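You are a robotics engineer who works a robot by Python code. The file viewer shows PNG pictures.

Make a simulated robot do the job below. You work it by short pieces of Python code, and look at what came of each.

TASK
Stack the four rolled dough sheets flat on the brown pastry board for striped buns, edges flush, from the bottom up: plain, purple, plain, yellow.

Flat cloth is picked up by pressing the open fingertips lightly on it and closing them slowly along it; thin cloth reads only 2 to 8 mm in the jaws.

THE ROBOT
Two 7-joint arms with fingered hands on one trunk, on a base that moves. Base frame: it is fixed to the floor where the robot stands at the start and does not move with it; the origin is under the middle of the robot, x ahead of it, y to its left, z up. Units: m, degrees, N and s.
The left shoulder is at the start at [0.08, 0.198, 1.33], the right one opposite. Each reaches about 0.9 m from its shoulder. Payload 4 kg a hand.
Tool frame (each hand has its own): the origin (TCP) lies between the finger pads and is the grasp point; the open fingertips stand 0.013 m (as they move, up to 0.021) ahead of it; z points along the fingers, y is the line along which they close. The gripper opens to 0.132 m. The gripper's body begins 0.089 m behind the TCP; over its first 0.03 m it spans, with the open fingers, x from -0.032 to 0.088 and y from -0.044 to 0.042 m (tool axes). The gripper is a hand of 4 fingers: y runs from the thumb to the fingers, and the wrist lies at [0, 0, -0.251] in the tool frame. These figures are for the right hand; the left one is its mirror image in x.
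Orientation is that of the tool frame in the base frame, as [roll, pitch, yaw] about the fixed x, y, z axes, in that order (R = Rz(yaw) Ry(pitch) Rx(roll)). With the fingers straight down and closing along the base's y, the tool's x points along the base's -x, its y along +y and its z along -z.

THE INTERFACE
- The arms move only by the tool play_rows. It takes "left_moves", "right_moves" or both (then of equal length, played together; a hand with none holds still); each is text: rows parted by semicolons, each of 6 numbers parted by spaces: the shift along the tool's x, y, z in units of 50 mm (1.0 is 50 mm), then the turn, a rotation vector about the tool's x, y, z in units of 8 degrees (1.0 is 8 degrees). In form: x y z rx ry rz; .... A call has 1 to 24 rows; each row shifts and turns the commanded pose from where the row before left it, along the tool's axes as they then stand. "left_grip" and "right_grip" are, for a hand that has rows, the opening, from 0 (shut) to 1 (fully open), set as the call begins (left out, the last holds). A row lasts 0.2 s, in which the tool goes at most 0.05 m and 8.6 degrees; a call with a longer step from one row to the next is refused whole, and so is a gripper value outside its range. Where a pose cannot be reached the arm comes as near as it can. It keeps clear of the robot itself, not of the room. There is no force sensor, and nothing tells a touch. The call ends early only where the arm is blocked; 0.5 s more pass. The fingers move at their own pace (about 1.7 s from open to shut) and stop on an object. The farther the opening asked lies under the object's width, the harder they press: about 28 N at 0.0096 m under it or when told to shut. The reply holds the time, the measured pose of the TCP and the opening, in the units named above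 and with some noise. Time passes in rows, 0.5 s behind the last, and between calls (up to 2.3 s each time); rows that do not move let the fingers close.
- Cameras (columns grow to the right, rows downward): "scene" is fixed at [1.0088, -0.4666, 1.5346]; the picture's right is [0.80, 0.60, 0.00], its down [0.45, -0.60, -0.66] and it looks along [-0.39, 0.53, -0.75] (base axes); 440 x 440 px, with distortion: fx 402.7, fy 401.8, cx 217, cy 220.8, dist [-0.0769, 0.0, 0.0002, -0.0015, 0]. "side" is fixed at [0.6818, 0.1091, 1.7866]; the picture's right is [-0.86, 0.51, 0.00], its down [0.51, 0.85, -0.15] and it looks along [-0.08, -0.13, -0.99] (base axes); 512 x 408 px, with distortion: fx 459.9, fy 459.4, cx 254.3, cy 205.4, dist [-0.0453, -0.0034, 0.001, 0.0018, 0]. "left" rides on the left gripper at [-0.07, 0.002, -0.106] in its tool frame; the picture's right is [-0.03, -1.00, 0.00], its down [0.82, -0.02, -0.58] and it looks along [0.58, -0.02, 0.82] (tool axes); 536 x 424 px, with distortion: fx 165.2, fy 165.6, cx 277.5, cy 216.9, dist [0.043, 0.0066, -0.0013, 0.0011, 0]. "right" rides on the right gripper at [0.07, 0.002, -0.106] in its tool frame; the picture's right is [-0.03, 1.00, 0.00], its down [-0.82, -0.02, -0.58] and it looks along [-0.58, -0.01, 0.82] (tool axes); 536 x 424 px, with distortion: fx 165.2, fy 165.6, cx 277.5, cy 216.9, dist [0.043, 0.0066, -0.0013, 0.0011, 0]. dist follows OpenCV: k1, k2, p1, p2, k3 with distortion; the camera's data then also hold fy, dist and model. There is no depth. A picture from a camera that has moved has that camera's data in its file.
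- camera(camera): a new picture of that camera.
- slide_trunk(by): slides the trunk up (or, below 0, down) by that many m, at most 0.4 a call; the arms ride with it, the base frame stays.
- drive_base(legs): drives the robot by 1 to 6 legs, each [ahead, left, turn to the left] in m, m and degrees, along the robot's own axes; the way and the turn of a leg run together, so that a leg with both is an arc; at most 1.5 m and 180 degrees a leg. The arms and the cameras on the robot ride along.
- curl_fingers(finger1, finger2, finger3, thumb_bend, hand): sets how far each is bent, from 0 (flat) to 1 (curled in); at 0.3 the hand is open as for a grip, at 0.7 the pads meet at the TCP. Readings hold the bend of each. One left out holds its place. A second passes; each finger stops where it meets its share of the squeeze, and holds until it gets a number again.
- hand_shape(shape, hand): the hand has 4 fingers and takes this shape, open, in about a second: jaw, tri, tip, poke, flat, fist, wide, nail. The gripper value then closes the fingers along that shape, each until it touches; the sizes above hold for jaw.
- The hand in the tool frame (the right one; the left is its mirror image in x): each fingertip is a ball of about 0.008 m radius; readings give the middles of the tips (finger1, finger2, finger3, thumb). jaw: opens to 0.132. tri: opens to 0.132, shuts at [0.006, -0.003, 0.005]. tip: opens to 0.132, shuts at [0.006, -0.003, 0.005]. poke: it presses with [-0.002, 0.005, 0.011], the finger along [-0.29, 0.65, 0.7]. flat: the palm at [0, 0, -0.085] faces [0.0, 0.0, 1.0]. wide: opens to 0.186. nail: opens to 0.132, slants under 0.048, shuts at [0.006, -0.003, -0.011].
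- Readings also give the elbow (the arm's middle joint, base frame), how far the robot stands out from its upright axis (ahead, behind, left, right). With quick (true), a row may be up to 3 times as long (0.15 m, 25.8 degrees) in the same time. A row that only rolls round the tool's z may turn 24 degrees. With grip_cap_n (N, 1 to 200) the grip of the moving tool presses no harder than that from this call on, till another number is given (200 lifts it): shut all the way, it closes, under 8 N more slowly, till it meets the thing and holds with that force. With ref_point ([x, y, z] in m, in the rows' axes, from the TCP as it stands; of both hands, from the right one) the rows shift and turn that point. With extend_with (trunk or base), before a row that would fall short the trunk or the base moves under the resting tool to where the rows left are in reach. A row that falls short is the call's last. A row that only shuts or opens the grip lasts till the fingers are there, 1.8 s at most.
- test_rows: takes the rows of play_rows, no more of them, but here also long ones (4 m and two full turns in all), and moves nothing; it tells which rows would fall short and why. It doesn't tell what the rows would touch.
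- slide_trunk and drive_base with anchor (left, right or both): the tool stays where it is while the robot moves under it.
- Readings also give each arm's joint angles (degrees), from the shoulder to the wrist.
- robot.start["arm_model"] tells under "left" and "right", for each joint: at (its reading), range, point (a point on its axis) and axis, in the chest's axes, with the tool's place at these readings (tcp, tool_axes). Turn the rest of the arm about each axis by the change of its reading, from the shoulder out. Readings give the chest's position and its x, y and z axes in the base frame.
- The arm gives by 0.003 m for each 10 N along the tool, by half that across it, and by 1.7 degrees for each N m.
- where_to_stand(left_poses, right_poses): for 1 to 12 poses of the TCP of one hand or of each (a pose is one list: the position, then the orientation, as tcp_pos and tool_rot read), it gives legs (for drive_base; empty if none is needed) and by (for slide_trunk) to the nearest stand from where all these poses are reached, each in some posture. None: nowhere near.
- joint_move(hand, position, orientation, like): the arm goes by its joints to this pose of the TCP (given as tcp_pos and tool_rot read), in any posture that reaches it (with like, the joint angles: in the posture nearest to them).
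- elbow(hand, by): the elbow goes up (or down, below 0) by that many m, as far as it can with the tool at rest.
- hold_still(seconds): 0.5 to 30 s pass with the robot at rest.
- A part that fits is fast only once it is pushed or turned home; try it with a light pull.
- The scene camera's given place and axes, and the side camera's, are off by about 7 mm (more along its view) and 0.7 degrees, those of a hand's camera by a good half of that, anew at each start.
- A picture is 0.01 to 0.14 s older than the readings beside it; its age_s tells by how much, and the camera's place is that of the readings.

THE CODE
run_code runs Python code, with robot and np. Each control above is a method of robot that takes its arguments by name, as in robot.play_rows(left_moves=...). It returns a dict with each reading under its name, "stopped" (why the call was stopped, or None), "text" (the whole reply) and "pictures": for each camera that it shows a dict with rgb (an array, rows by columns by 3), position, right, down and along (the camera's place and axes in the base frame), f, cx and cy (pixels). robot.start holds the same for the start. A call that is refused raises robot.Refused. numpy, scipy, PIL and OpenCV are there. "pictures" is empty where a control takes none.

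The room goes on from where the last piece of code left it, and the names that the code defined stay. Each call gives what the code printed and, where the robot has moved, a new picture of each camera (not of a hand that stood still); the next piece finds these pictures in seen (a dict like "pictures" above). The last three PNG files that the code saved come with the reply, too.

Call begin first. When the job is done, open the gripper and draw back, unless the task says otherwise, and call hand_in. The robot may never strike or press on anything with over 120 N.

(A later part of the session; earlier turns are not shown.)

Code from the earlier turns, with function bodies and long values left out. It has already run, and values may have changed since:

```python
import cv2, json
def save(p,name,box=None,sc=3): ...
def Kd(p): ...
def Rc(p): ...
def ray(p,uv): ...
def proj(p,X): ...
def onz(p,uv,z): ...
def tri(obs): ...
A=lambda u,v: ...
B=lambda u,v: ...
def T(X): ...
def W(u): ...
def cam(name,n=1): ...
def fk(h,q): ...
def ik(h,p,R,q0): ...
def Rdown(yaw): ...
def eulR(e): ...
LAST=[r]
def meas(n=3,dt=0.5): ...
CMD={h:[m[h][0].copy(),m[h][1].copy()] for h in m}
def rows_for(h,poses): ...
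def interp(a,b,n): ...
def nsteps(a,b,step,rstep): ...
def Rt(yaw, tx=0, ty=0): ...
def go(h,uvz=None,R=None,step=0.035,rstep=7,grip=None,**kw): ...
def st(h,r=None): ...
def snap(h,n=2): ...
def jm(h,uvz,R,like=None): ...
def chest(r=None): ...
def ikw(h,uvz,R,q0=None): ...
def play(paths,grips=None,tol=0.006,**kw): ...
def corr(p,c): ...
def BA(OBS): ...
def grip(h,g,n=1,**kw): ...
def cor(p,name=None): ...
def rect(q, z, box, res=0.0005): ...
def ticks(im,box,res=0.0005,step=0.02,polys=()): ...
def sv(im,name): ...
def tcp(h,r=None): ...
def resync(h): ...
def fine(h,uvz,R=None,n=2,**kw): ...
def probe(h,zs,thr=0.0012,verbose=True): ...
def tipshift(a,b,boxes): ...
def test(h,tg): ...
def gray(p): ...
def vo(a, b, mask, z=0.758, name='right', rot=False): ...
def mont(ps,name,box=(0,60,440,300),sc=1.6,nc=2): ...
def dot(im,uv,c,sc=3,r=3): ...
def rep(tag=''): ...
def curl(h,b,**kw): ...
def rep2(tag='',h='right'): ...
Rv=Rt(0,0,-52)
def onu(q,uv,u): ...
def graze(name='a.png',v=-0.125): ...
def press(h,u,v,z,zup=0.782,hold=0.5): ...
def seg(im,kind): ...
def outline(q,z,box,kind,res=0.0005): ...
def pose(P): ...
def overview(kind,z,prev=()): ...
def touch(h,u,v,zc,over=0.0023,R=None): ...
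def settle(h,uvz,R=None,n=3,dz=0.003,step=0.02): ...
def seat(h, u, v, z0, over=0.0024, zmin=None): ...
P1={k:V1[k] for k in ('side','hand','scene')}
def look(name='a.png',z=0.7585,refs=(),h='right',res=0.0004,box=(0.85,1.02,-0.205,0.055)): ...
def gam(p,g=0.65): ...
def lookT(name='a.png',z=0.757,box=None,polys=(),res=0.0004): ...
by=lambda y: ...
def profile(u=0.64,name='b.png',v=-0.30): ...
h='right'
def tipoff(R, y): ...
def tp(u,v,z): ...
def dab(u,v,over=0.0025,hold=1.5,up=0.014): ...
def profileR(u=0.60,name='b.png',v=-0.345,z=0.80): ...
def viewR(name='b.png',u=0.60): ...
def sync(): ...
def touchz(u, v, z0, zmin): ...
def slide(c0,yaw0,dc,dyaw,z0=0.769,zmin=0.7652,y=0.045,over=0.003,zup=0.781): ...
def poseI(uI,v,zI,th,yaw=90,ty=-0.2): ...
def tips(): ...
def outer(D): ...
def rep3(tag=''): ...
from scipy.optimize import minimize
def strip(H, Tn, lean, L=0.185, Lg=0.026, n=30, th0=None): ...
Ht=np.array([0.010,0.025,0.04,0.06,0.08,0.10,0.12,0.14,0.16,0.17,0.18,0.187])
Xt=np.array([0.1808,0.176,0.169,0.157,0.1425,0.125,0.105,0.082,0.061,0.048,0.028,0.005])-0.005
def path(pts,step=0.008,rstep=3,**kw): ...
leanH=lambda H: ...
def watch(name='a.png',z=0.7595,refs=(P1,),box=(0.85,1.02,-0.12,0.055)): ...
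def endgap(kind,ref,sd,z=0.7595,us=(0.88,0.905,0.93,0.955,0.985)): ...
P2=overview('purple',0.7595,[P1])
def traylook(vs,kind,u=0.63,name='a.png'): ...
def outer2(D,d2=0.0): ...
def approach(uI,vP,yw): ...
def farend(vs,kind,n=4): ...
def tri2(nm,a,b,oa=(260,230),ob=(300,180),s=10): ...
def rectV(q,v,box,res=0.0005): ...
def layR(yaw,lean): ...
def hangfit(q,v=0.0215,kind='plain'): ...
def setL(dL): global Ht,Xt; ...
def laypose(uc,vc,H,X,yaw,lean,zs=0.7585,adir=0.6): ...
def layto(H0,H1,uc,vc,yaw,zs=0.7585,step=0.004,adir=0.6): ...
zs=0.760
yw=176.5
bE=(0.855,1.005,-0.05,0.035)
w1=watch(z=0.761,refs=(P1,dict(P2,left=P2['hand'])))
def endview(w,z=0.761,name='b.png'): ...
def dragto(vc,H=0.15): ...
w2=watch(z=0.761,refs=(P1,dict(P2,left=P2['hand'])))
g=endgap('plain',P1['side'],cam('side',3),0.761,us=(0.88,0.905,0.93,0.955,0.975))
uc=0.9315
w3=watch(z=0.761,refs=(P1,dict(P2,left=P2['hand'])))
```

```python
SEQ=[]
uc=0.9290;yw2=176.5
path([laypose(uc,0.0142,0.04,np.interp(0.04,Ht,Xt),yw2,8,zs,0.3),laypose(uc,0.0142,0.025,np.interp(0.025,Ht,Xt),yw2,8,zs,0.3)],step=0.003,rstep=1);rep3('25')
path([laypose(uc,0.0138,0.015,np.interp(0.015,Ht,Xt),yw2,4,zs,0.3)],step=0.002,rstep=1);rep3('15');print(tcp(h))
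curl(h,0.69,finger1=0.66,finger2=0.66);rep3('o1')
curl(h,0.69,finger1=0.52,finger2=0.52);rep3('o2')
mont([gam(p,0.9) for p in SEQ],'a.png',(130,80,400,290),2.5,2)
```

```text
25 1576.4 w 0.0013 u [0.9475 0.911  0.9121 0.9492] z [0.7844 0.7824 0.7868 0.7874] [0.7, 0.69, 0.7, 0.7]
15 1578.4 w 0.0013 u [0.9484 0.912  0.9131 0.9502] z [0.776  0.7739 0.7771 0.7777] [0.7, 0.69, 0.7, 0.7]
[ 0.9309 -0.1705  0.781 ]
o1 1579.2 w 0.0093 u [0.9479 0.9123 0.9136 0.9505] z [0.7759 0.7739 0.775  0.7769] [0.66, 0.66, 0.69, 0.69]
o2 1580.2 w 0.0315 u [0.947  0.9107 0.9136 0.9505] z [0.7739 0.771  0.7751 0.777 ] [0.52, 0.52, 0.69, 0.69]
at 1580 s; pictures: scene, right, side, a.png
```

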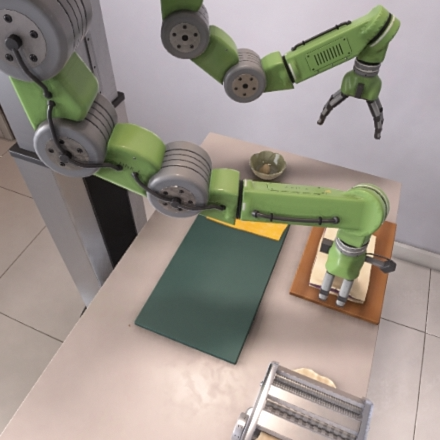

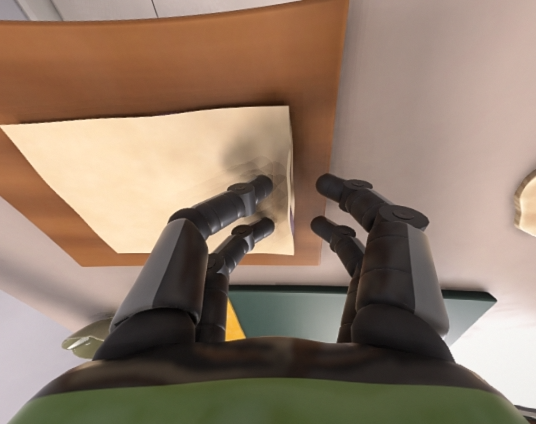

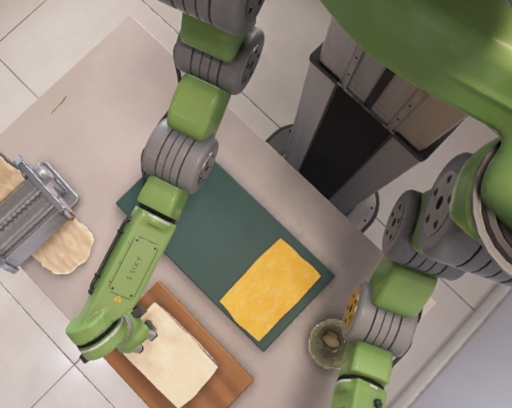

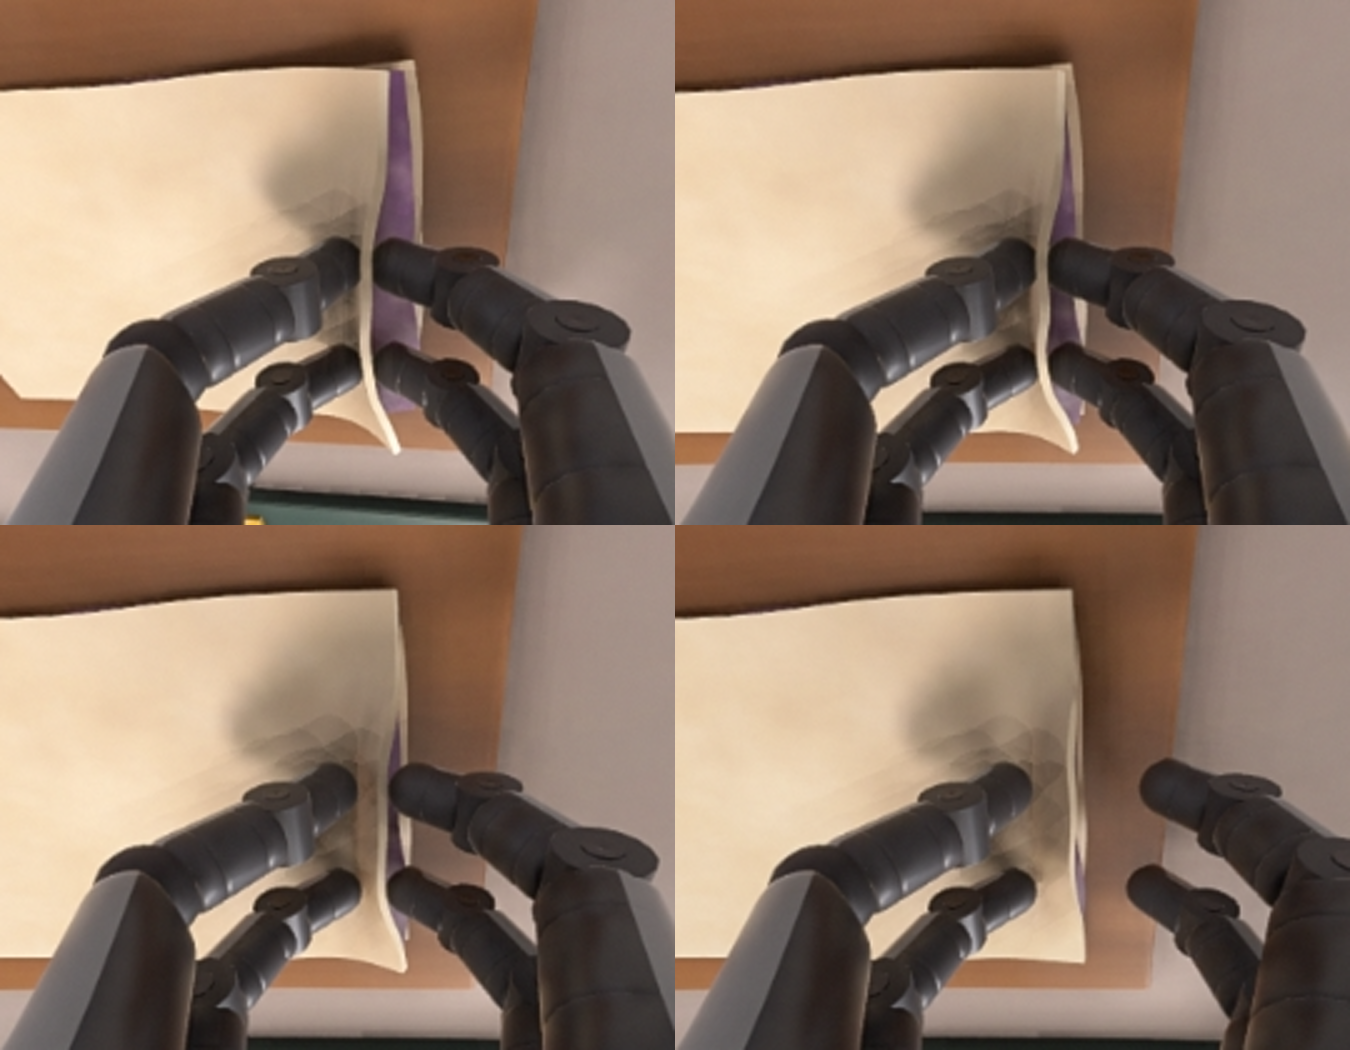

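```python
SEQ=[];TY=0.0
go(h,T(CMD[h][0])+[0,0,0.014],step=0.004)
Rq=Rt(180.5,-4,0);offI=tipoff(Rq,-0.010)
def dabI(u,v,zc,over=0.0015,hold=1.0,up=0.016,du=0.004):
    P_=lambda v,z:np.array([u,v,z])-offI
    go(h,P_(v+du,zc+up),Rq,step=0.01,rstep=2);go(h,P_(v+du*0.3,zc+0.005),step=0.003);go(h,P_(v,zc-over),step=0.0015);LAST[0]=robot.hold_still(seconds=hold);rep3('dab')
    go(h,P_(v,zc+up),step=0.004)
print(settle(h,np.array([0.934,-0.176,0.785])-offI,Rq))
dabI(0.934,-0.1805,0.769)
dabI(0.916,-0.1805,0.769)
SEQ.append(cam(h))
mont([gam(p,0.9) for p in SEQ],'b.png',(180,80,360,290),2.5,3)
go(h,[0.92,-0.13,0.85],Rt(180),grip=1.0,step=0.015)
P3=overview('plain',0.7615,[P1,P2])
go(h,[0.82,-0.20,0.89],Rt(45));go(h,[0.90,-0.13,0.87],Rt(0))
g=graze();pp=gam(g,0.85);pp['rgb']=pp['rgb'][::-1,::-1];save(pp,'a.png',(60,200,440,360),3.5)
go(h,[0.885,-0.125,0.87]);go(h,[0.88,-0.13,0.87],Rt(0))
```

```text
[ 1.41 -0.64  0.41 -0.17 -0.1   0.06]
dab 1588.0 w 0.0314 u [0.9525 0.9159 0.916  0.9529] z [0.7738 0.7723 0.7701 0.7703] [0.52, 0.52, 0.69, 0.69]
dab 1593.6 w 0.0315 u [0.9344 0.8978 0.8979 0.9348] z [0.7737 0.7722 0.77   0.7702] [0.52, 0.52, 0.7, 0.69]
side [ 0.9351 -0.0868] 90.58 25230 [ 0.876   0.0085  0.9925  0.01    0.9985 -0.185   0.8765 -0.186 ]
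scene [ 0.9334 -0.0801] 90.65 24461 [ 0.874   0.013   0.9925  0.0145  0.9955 -0.178   0.874  -0.1785]
hand [ 0.9321 -0.0825] 89.37 25940 [ 0.8715  0.0155  0.994   0.0155  0.996  -0.1875  0.8675 -0.187 ]
at 1615 s; pictures: scene, right, side, b.png, c.png, a.png
```

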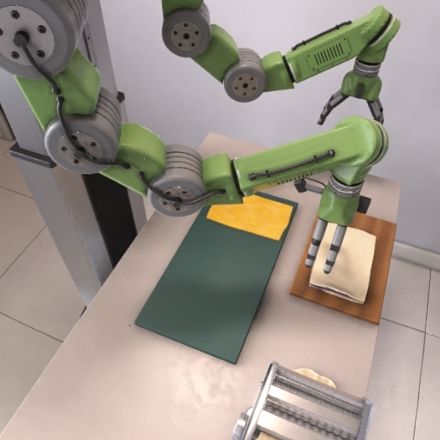

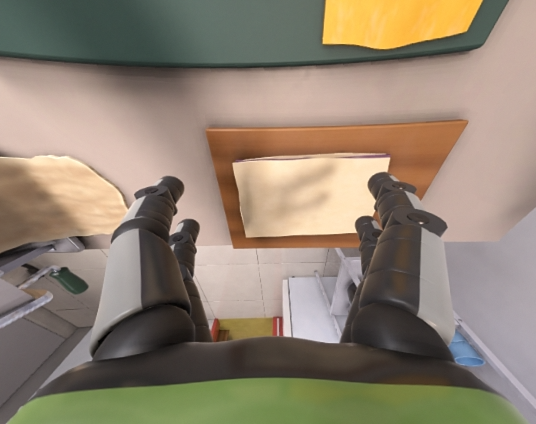

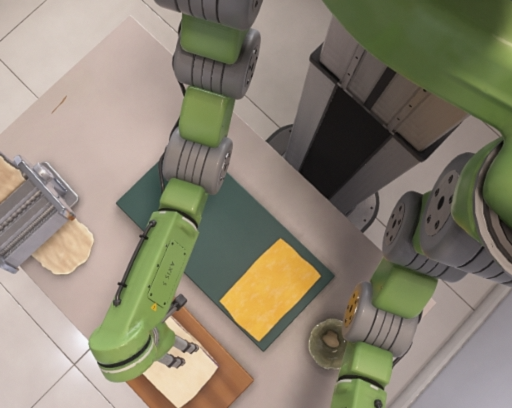

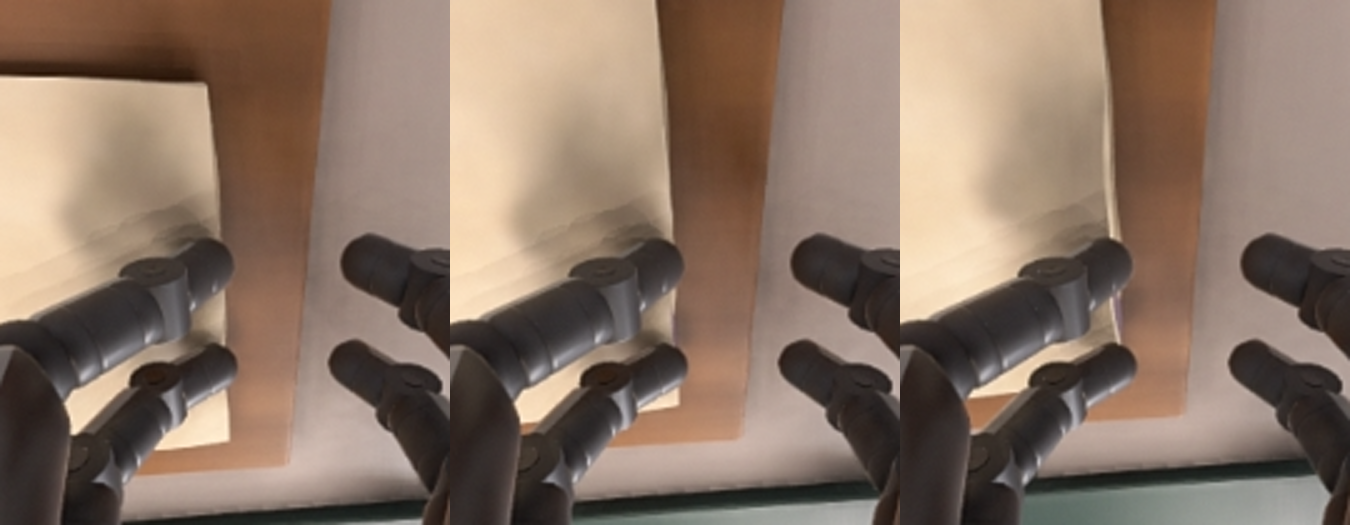

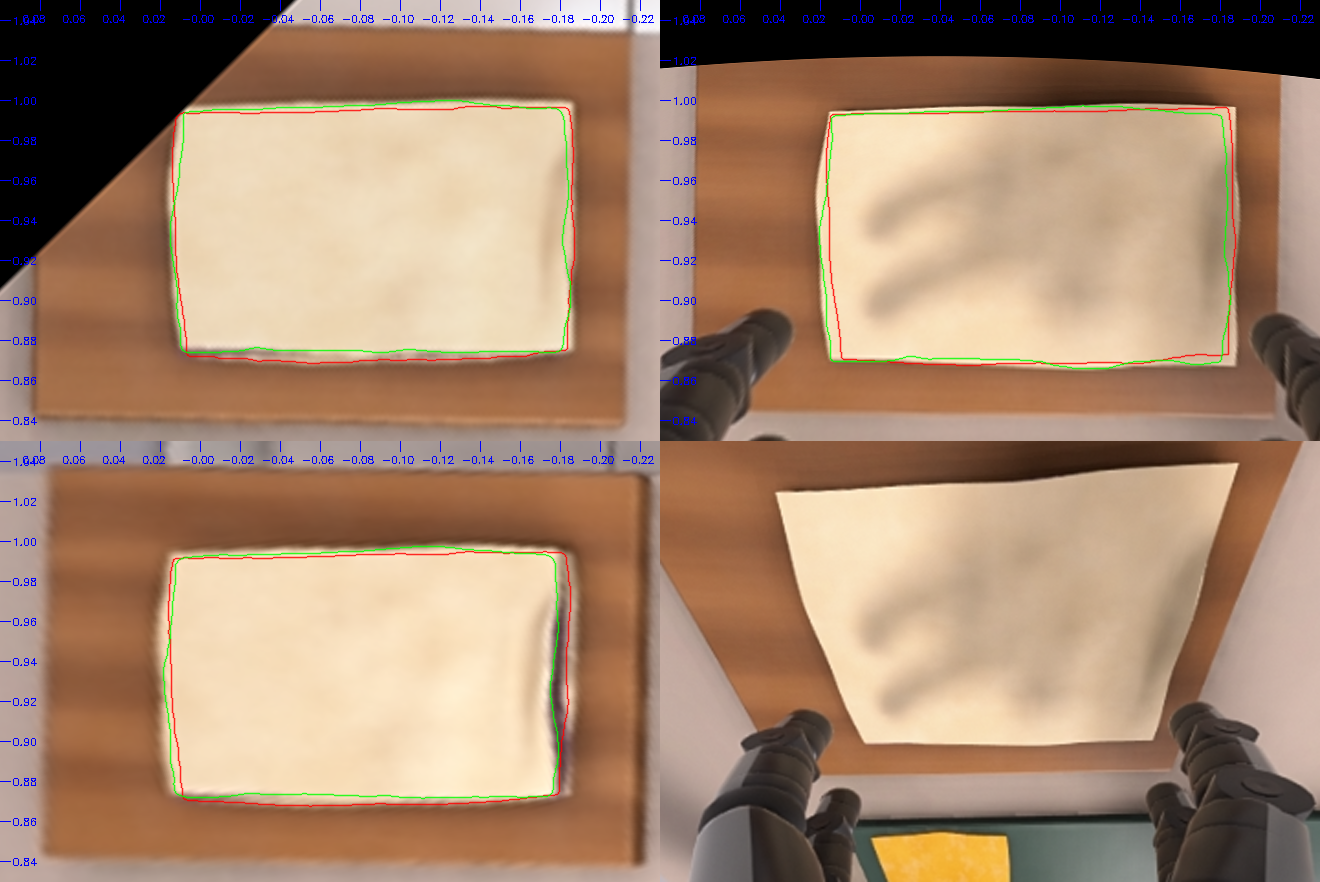

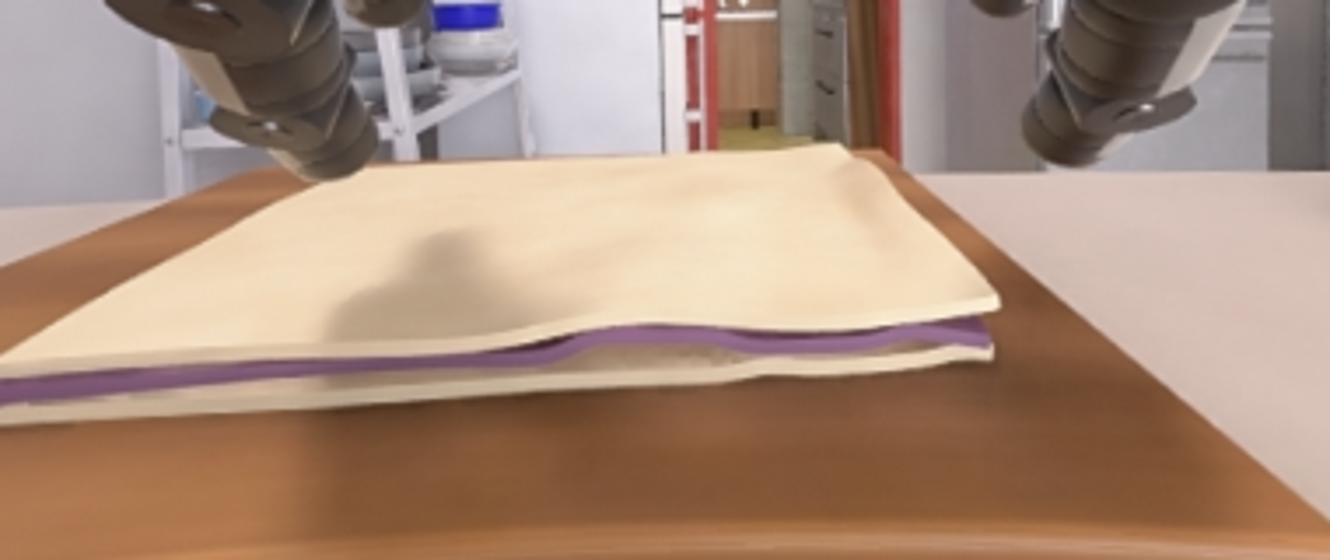

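```python
Re=Rt(90,0,-35)
test(h,[([0.92,-0.15,0.87],Rt(90)),([0.934,-0.17,0.85],Re),([0.934,-0.18,0.81],Re)])
print(T(W([0.934,-0.18,0.81])+Re@np.array([0.07,0,-0.106])),T(W([0.934,-0.18,0.81])+Re@np.array([0,0,-0.251])))
```

```text
right hand would fall short: row 2, 3 (row 2: joint 5 at its end (1 is at the shoulder); short by 0.007 m and 8.0 degrees; another posture of the arm reaches the last pose; with extend_with the robot looks for a place from which the rows are in reach)
right fingertips at the last pose, as now bent (base frame): [[0.88, 0.03, 0.795], [0.873, 0.059, 0.816], [1.016, 0.096, 0.816], [1.024, 0.067, 0.795]]
[ 0.934  -0.2981  0.8567] [ 0.934  -0.324   1.0156]
at 1615 s; pictures: scene, side
```

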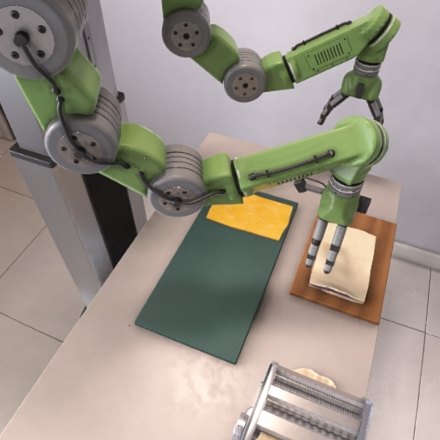

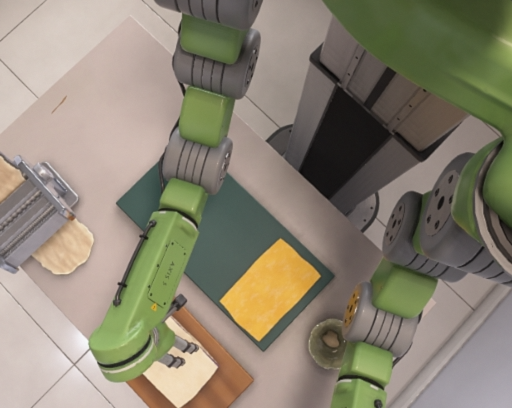

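```python
Rd=Rt(42,0,-50)
test(h,[([0.90,-0.17,0.87],Rt(42)),([0.905,-0.185,0.87],Rd),([0.905,-0.185,0.815],Rd)])
```

```text
right hand would fall short: row 2, 3 (row 2: joint 5 at its end (1 is at the shoulder); short by 0.006 m and 18.0 degrees; another posture of the arm reaches the last pose; with extend_with the robot looks for a place from which the rows are in reach)
right fingertips at the last pose, as now bent (base frame): [[0.856, 0.082, 0.798], [0.869, 0.102, 0.825], [0.993, 0.02, 0.825], [0.98, 0.0, 0.797]]
at 1615 s; pictures: scene, side
```

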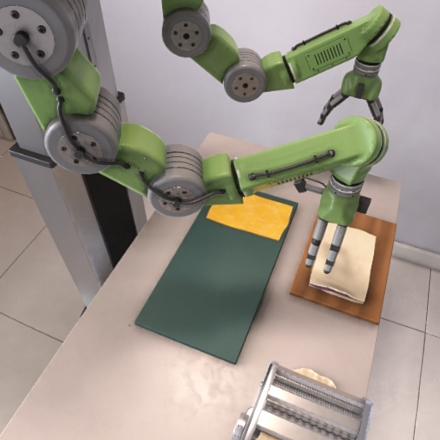

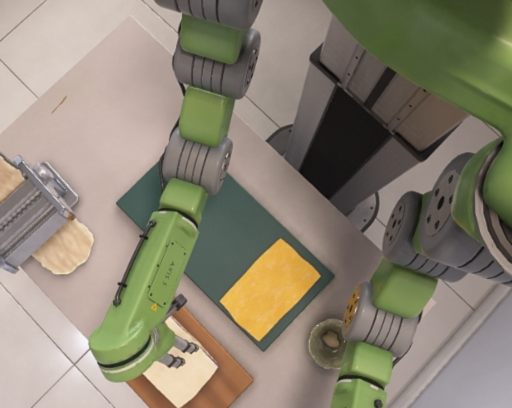

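```python
test(h,[([0.90,-0.245,0.87],Rt(0)),([0.92,-0.245,0.87],Rv),([0.92,-0.245,0.82],Rv)])
test(h,[([0.93,-0.22,0.86],Rt(90)),([0.934,-0.25,0.80],Rt(90,0,-12))])
```

```text
every row is in reach
right fingertips at the last pose, as now bent (base frame): [[0.926, 0.064, 0.802], [0.948, 0.069, 0.831], [0.985, -0.074, 0.83], [0.963, -0.08, 0.801]]
every row is in reach
right fingertips at the last pose, as now bent (base frame): [[0.899, -0.042, 0.791], [0.89, -0.008, 0.798], [1.034, 0.029, 0.799], [1.043, -0.006, 0.791]]
at 1615 s; pictures: scene, side
```

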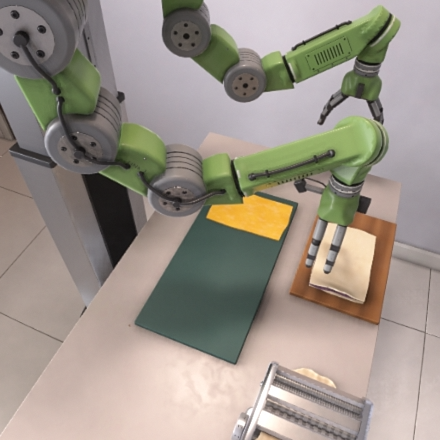

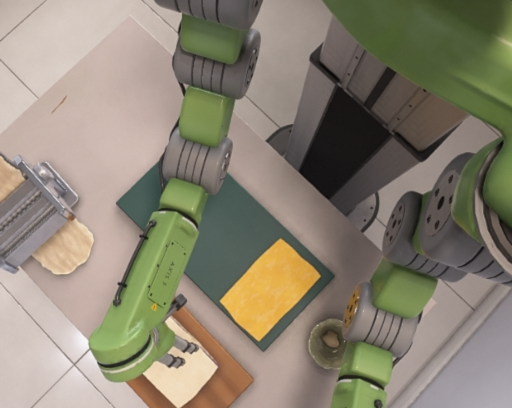

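```python
def endprofile(name='a.png'):
    go(h,[0.93,-0.20,0.86],Rt(90),grip=1.0,step=0.02);go(h,[0.934,-0.25,0.80],Rt(90,0,-12),step=0.012,rstep=3)
    q=snap(h,5);b=(0.86,1.01,0.745,0.79)
    im=rectV(gam(cor(q),0.9),-0.186,b,0.00012)
    pp=gam(q,0.9);raw=cv2.resize(np.asarray(pp['rgb'],np.float32)[::-1,::-1][150:230,170:350],(im.shape[1],555),interpolation=cv2.INTER_CUBIC)
    sv(np.vstack([im,raw]),name);go(h,[0.93,-0.20,0.85],Rt(90),step=0.015,rstep=3);return q
q=endprofile()
```

```text
at 1622 s; pictures: scene, right, side, a.png
```

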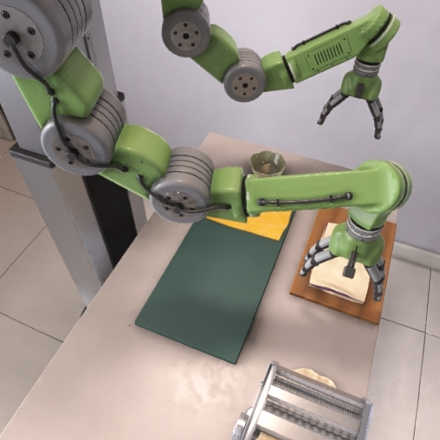

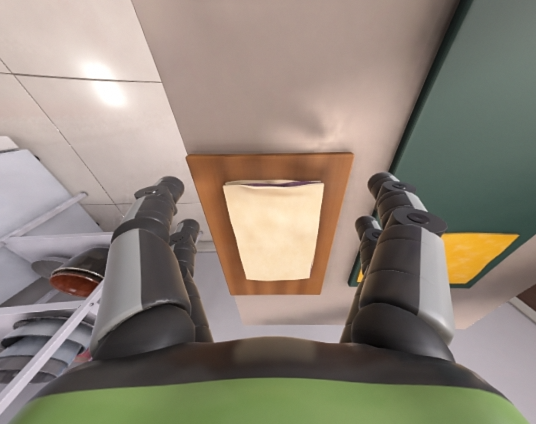

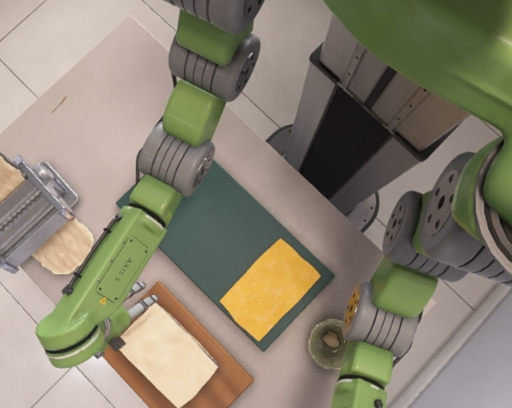

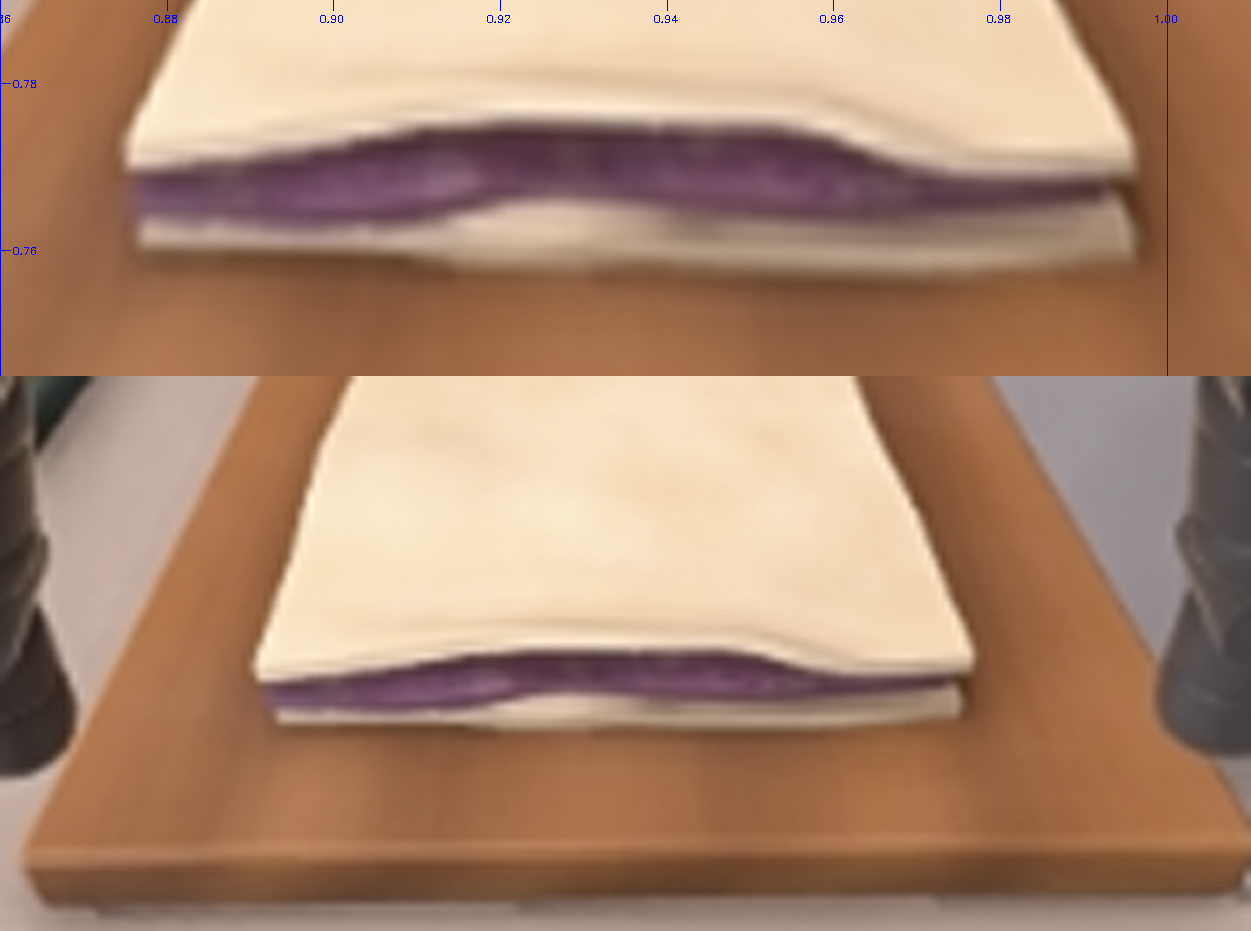

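```python
SEQ=[]
go(h,[0.93,-0.18,0.84],Rt(135),grip=0.3,step=0.02);go(h,[0.934,-0.19,0.82],Rq,step=0.02)
curl(h,0.69,finger1=0.52,finger2=0.52)
print(settle(h,np.array([0.934,-0.181,0.789])-offI,Rq))
for u in (0.934,0.916,0.952):
    dabI(u,-0.1855,0.7685,over=0.003,hold=3,up=0.019,du=0.004)
mont([gam(p,0.9) for p in SEQ],'b.png',(220,140,320,260),4.5,3)
go(h,[0.93,-0.19,0.84],Rt(170),step=0.015);q=endprofile()
```

```text
[-0.44  0.92 -1.15  0.2   0.07 -0.03]
dab 1636.3 w 0.0314 u [0.9516 0.916  0.9147 0.9507] z [0.7711 0.7706 0.768  0.7672] [0.52, 0.52, 0.69, 0.69]
dab 1645.2 w 0.0315 u [0.934  0.8984 0.8978 0.9332] z [0.7724 0.7719 0.769  0.7685] [0.52, 0.52, 0.69, 0.69]
dab 1654.1 w 0.0316 u [0.9711 0.9355 0.9347 0.9704] z [0.7725 0.772  0.7691 0.7686] [0.52, 0.52, 0.69, 0.69]
at 1665 s; pictures: scene, right, side, b.png, a.png
```

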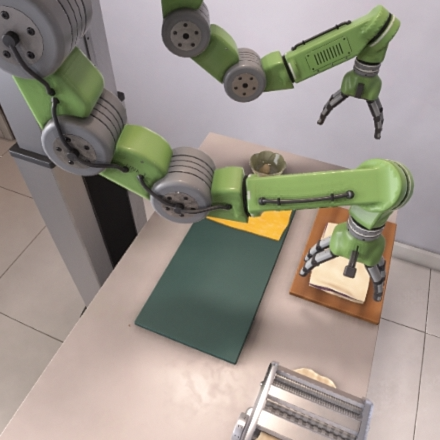

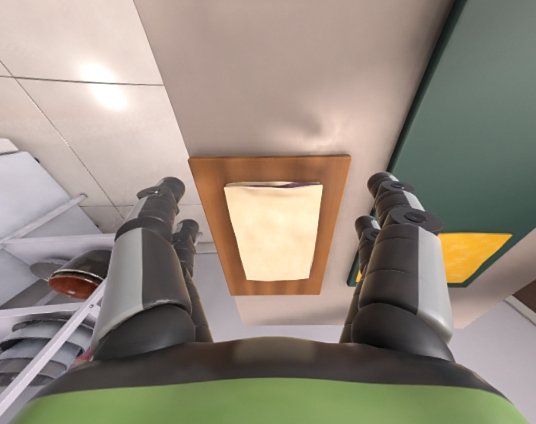

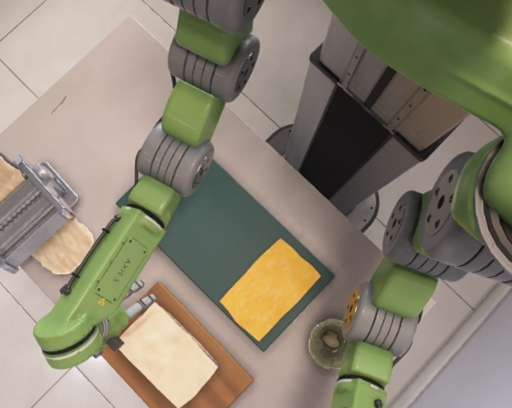

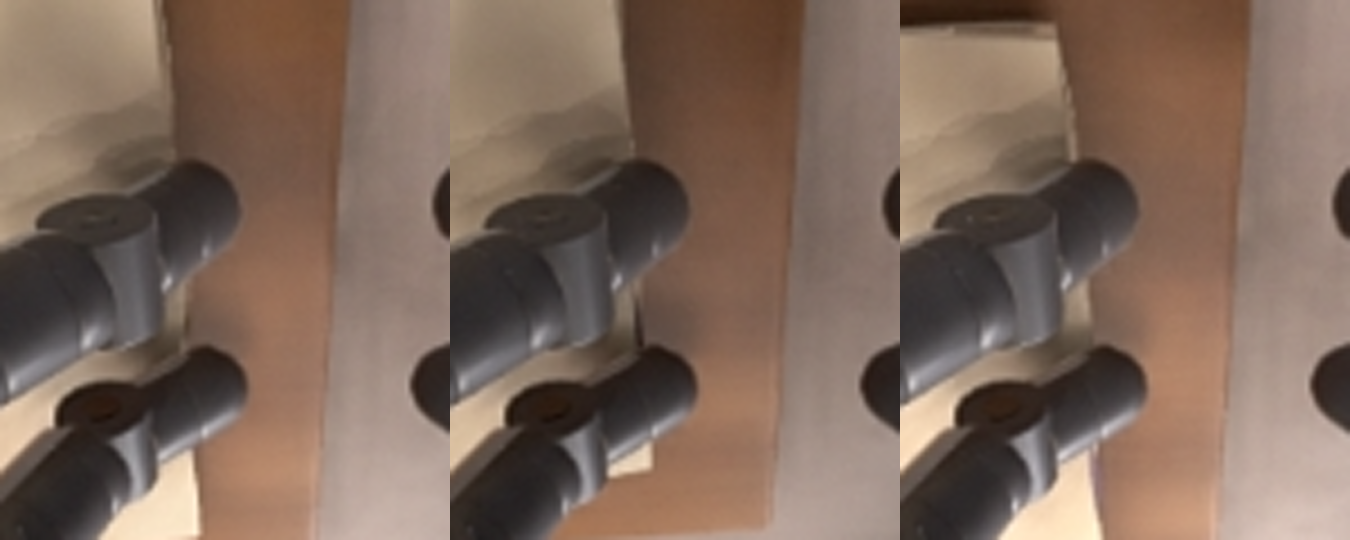

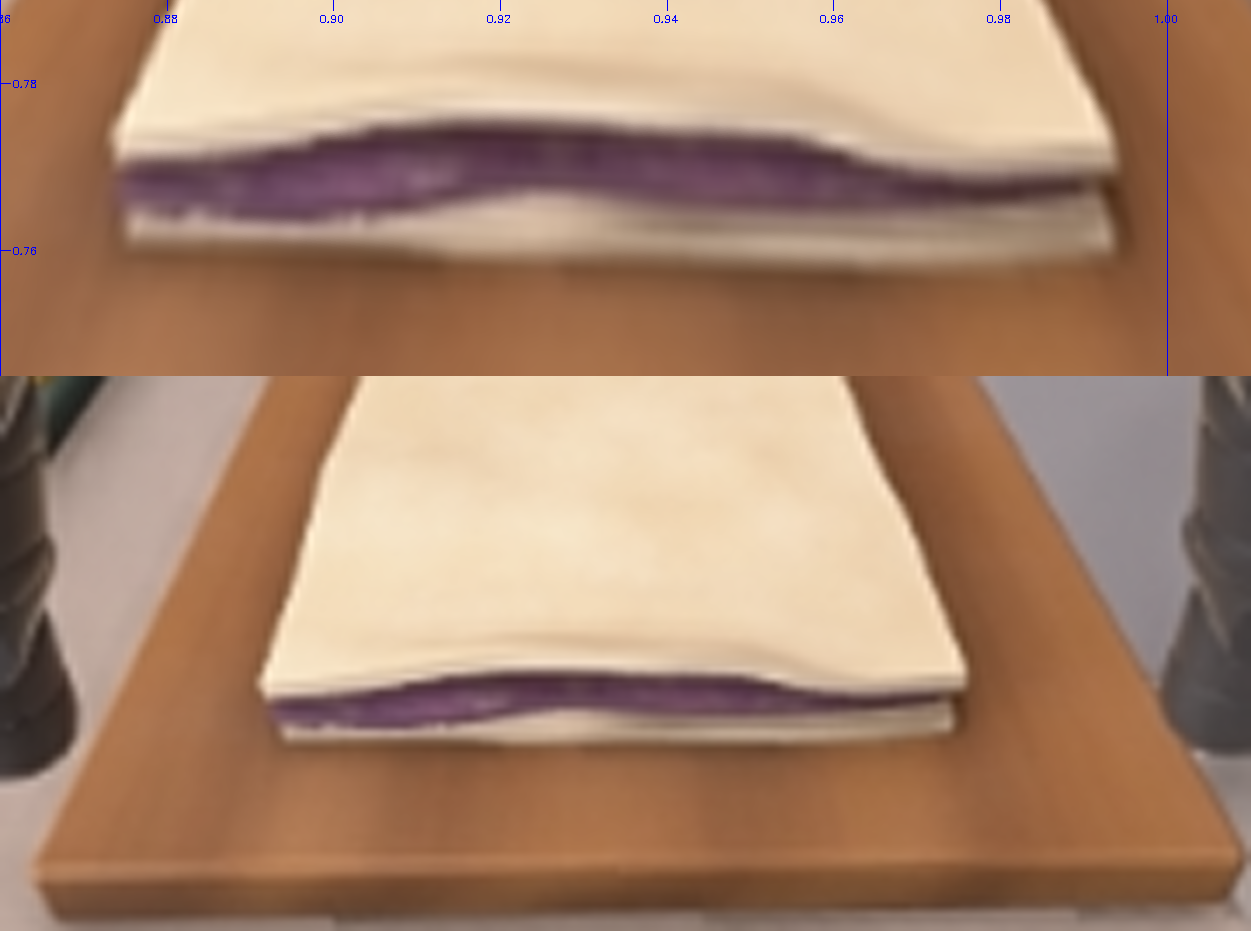

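```python
def endlift(hh,C,d=0.092,Lg=0.026,n=23):
    ds=d/n
    def f(th):
        z=np.cumsum(np.sin(th))*ds;dd=np.diff(np.r_[0,th]);pen=np.minimum(z,0)
        E=0.5*Lg**3*np.sum(dd*dd)/ds+np.sum(z)*ds-0.5*z[-1]*ds+C*np.sum(np.cos(th))*ds+0.5*3000*np.sum(pen**2)*ds+0.5*300*(z[-1]-hh)**2
        gz=ds+3000*pen*ds;gz[-1]+=-0.5*ds+300*(z[-1]-hh);g=np.cumsum(gz[::-1])[::-1]*np.cos(th)*ds-C*np.sin(th)*ds
        k=Lg**3*dd/ds;g+=k-np.r_[k[1:],0];return E*1e4,g*1e4
    r=minimize(f,np.clip(np.linspace(-0.5,1,n),0,1)*hh/0.035,jac=True,method='L-BFGS-B',options=dict(maxiter=3000,ftol=1e-14,gtol=1e-9));th=r.x
    z=np.cumsum(np.sin(th))*ds
    return d-np.sum(np.cos(th))*ds,np.degrees(th[-1]),np.degrees(np.max(np.diff(th))*0.0125/ds),300*(hh-z[-1])
for hh in (0.005,0.01,0.015,0.02,0.025,0.03,0.035,0.04):
    print(hh,['s%.1f phi%.0f j%.0f V%.3f'%((lambda o:(o[0]*1000,o[1],o[2],o[3]))(endlift(hh,C))) for C in (0.0,0.02,0.04,0.06)])
go(h,[0.84,-0.12,0.88],Rt(90));go(h,[0.80,-0.02,0.87],Rt(90))
r=robot.drive_base(legs=[[-0.145,0,0]]);print(r['stopped']);sync()
O,ps=traylook(-0.0254,'yellow',u=0.645)
```

```text
0.005 ['s0.5 phi15 j7 V0.019', 's0.6 phi16 j8 V0.015', 's0.6 phi17 j9 V0.011', 's0.7 phi18 j10 V0.007']
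0.01 ['s1.8 phi26 j10 V0.023', 's1.9 phi27 j12 V0.017', 's2.1 phi30 j13 V0.010', 's2.3 phi32 j15 V0.002']
0.015 ['s3.5 phi34 j12 V0.027', 's3.9 phi38 j15 V0.018', 's4.4 phi41 j17 V0.008', 's4.9 phi46 j21 V-0.004']
0.02 ['s5.8 phi42 j14 V0.030', 's6.6 phi47 j17 V0.018', 's7.6 phi53 j21 V0.005', 's9.0 phi61 j27 V-0.013']
0.025 ['s8.7 phi50 j15 V0.033', 's10.0 phi57 j20 V0.019', 's12.1 phi66 j26 V0.001', 's16.2 phi83 j37 V-0.028']
0.03 ['s11.9 phi57 j17 V0.036', 's14.3 phi66 j22 V0.020', 's18.8 phi82 j31 V-0.005', 's157.8 phi166 j84 V0.029']
0.035 ['s15.7 phi63 j18 V0.040', 's19.6 phi75 j24 V0.021', 's151.4 phi164 j71 V0.026', 's156.1 phi162 j82 V0.034']
0.04 ['s19.8 phi68 j18 V0.043', 's25.9 phi85 j26 V0.022', 's149.1 phi160 j68 V0.029', 's154.1 phi158 j80 V0.039']
None
chest [ 0.2525 -0.1328  1.3343] elbow [ 0.4361 -0.2301  1.0629]
right t 1671.4 uvz [ 0.6561 -0.0209  0.8726] err mm [-0.  -0.2 -0.3] rot err [ 0.  0. -0.] w 0.1318 q [-44.   4.  36.  68. 126. 139.  -9.]
{'c': array([ 0.6777, -0.0255]), 'ang': np.float64(178.88441458564463), 'area': 24873.125040339306, 'corners': array([[ 0.5805, -0.0854],
       [ 0.5795,  0.0361],
       [ 0.7785,  0.0256],
       [ 0.775 , -0.0859]])}
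edge [np.float64(0.5775), np.float64(0.5785), np.float64(0.578)]
at 1673 s; pictures: scene, right, left, side, a.png
```

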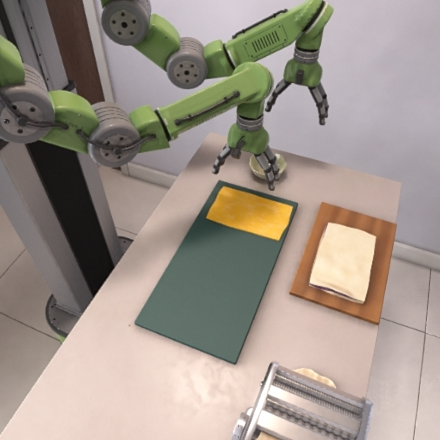

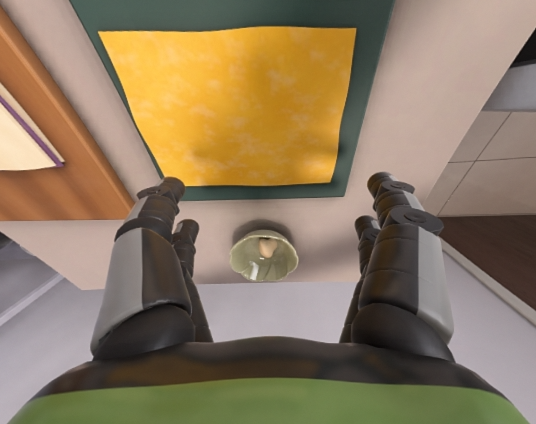

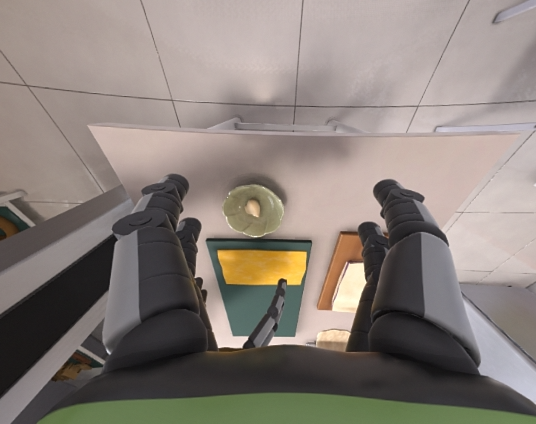

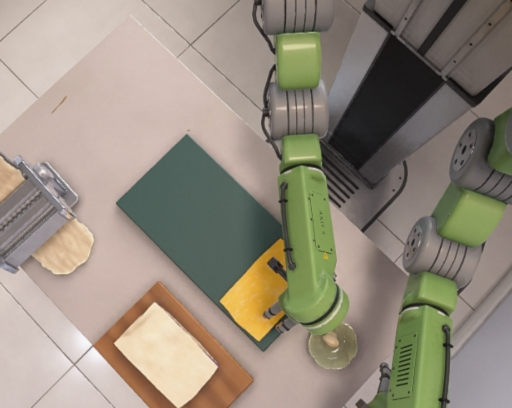

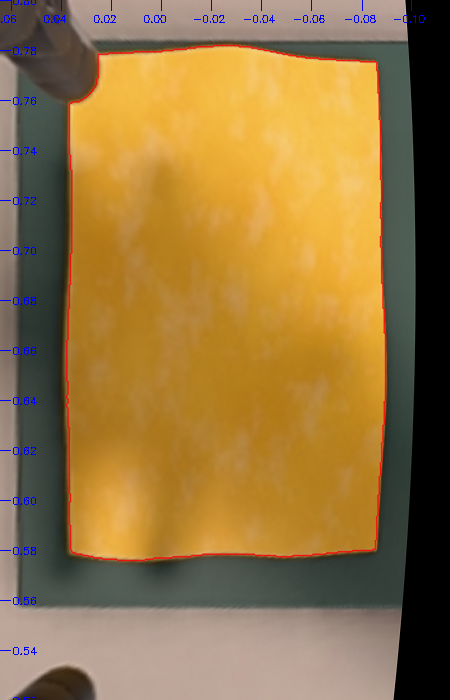

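```python
SEQ=[]
slide([0.675,-0.025],90.0,[-0.030,0.0],0.0)
O,ps=traylook(-0.025,'yellow',u=0.645)
def poseO(uO,v,zO,th,yO,yaw=90,ty=0.0):
    R=Rt(yaw,th,ty);return np.array([uO,v,zO])-tipoff(R,yO),R
vP=-0.025
test(h,[poseO(0.535,vP,0.80,8,0.074),poseO(0.535,vP,0.75,8,0.074),poseO(0.555,vP,0.772,8,0.074),poseO(0.58,vP,0.772,8,0.009),poseO(0.58,vP,0.772,25,0.009)])
```

```text
cmd 0.7690 meas 0.7691
  cmd 0.7680 meas 0.7688
  cmd 0.7670 meas 0.7685
  cmd 0.7660 meas 0.7685
  cmd 0.7650 meas 0.7683
slid 1688.3 w 0.0744 [ 0.6463 -0.0236  0.7674] [0.0054 0.005  0.004  0.006 ] [ 0.043   0.0449 -0.0457 -0.0465] [0.49, 0.48, 0.47, 0.47]
{'c': array([ 0.6523, -0.0234]), 'ang': np.float64(0.017111479594826104), 'area': 25063.125, 'corners': array([[ 0.751 ,  0.0385],
       [ 0.7495, -0.0835],
       [ 0.5545, -0.084 ],
       [ 0.5535,  0.038 ]])}
edge [np.float64(0.5515), np.float64(0.553), np.float64(0.5518)]
every row is in reach
right fingertips at the last pose, as now bent (base frame): [[0.515, 0.089, 0.745], [0.506, 0.124, 0.744], [0.636, 0.157, 0.807], [0.645, 0.123, 0.807]]
at 1692 s; pictures: scene, side, a.png
```

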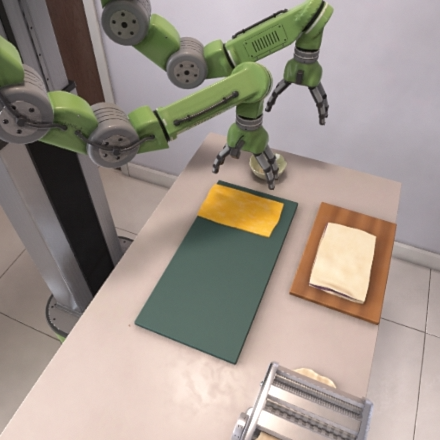

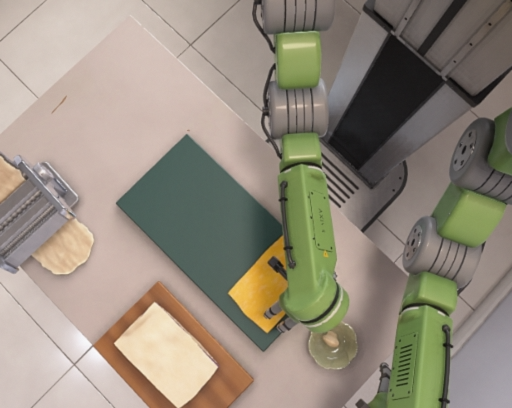

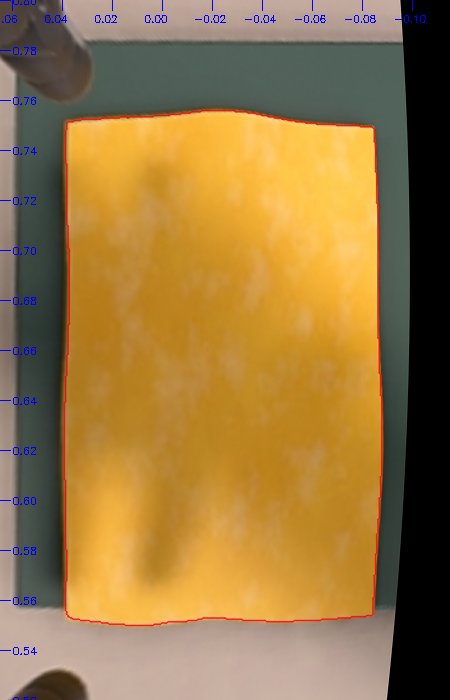

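```python
SEQ=[];vP=-0.0234;th=8.5;yO=0.074
go(h,*poseO(0.536,vP,0.79,th,yO),grip=1.0,step=0.012,rstep=3);curl(h,0.30)
print(settle(h,*poseO(0.536,vP,0.754,th,yO)))
go(h,*poseO(0.538,vP,0.7498,th,yO),step=0.0015);rep3('low')
go(h,*poseO(0.5468,vP,0.7498,th,yO),step=0.001);rep3('touch')
path([poseO(0.5468+s,vP,0.7498+hh,th,yO) for hh,s in ((0.005,0.0015),(0.010,0.0035))],step=0.0012);rep3('h10')
path([poseO(0.5468+s,vP,0.7498+hh,th,yO) for hh,s in ((0.015,0.0065),(0.020,0.0105))],step=0.0012);rep3('h20')
mont([gam(p,0.9) for p in SEQ],'a.png',(310,70,430,270),2.8,4)
sc=cam('scene',4);save(sc,'b.png',(175,160,295,250),8)
```

```text
[-0.65  0.25 -0.08 -0.1  -0.41 -0.04]
low 1699.6 w 0.1326 u [0.5381 0.5381 0.6847 0.6853] z [0.7496 0.7475 0.7701 0.7701] [0.3, 0.29, 0.3, 0.3]
touch 1701.6 w 0.1327 u [0.5461 0.5446 0.6927 0.6933] z [0.7503 0.7483 0.7708 0.7708] [0.3, 0.29, 0.3, 0.3]
h10 1703.9 w 0.1328 u [0.5496 0.548  0.6961 0.6968] z [0.7589 0.7569 0.7794 0.7794] [0.3, 0.29, 0.3, 0.3]
h20 1706.4 w 0.1328 u [0.5571 0.5556 0.7037 0.7044] z [0.7693 0.7674 0.7896 0.7895] [0.3, 0.29, 0.3, 0.3]
at 1706 s; pictures: scene, right, side, a.png, b.png
```

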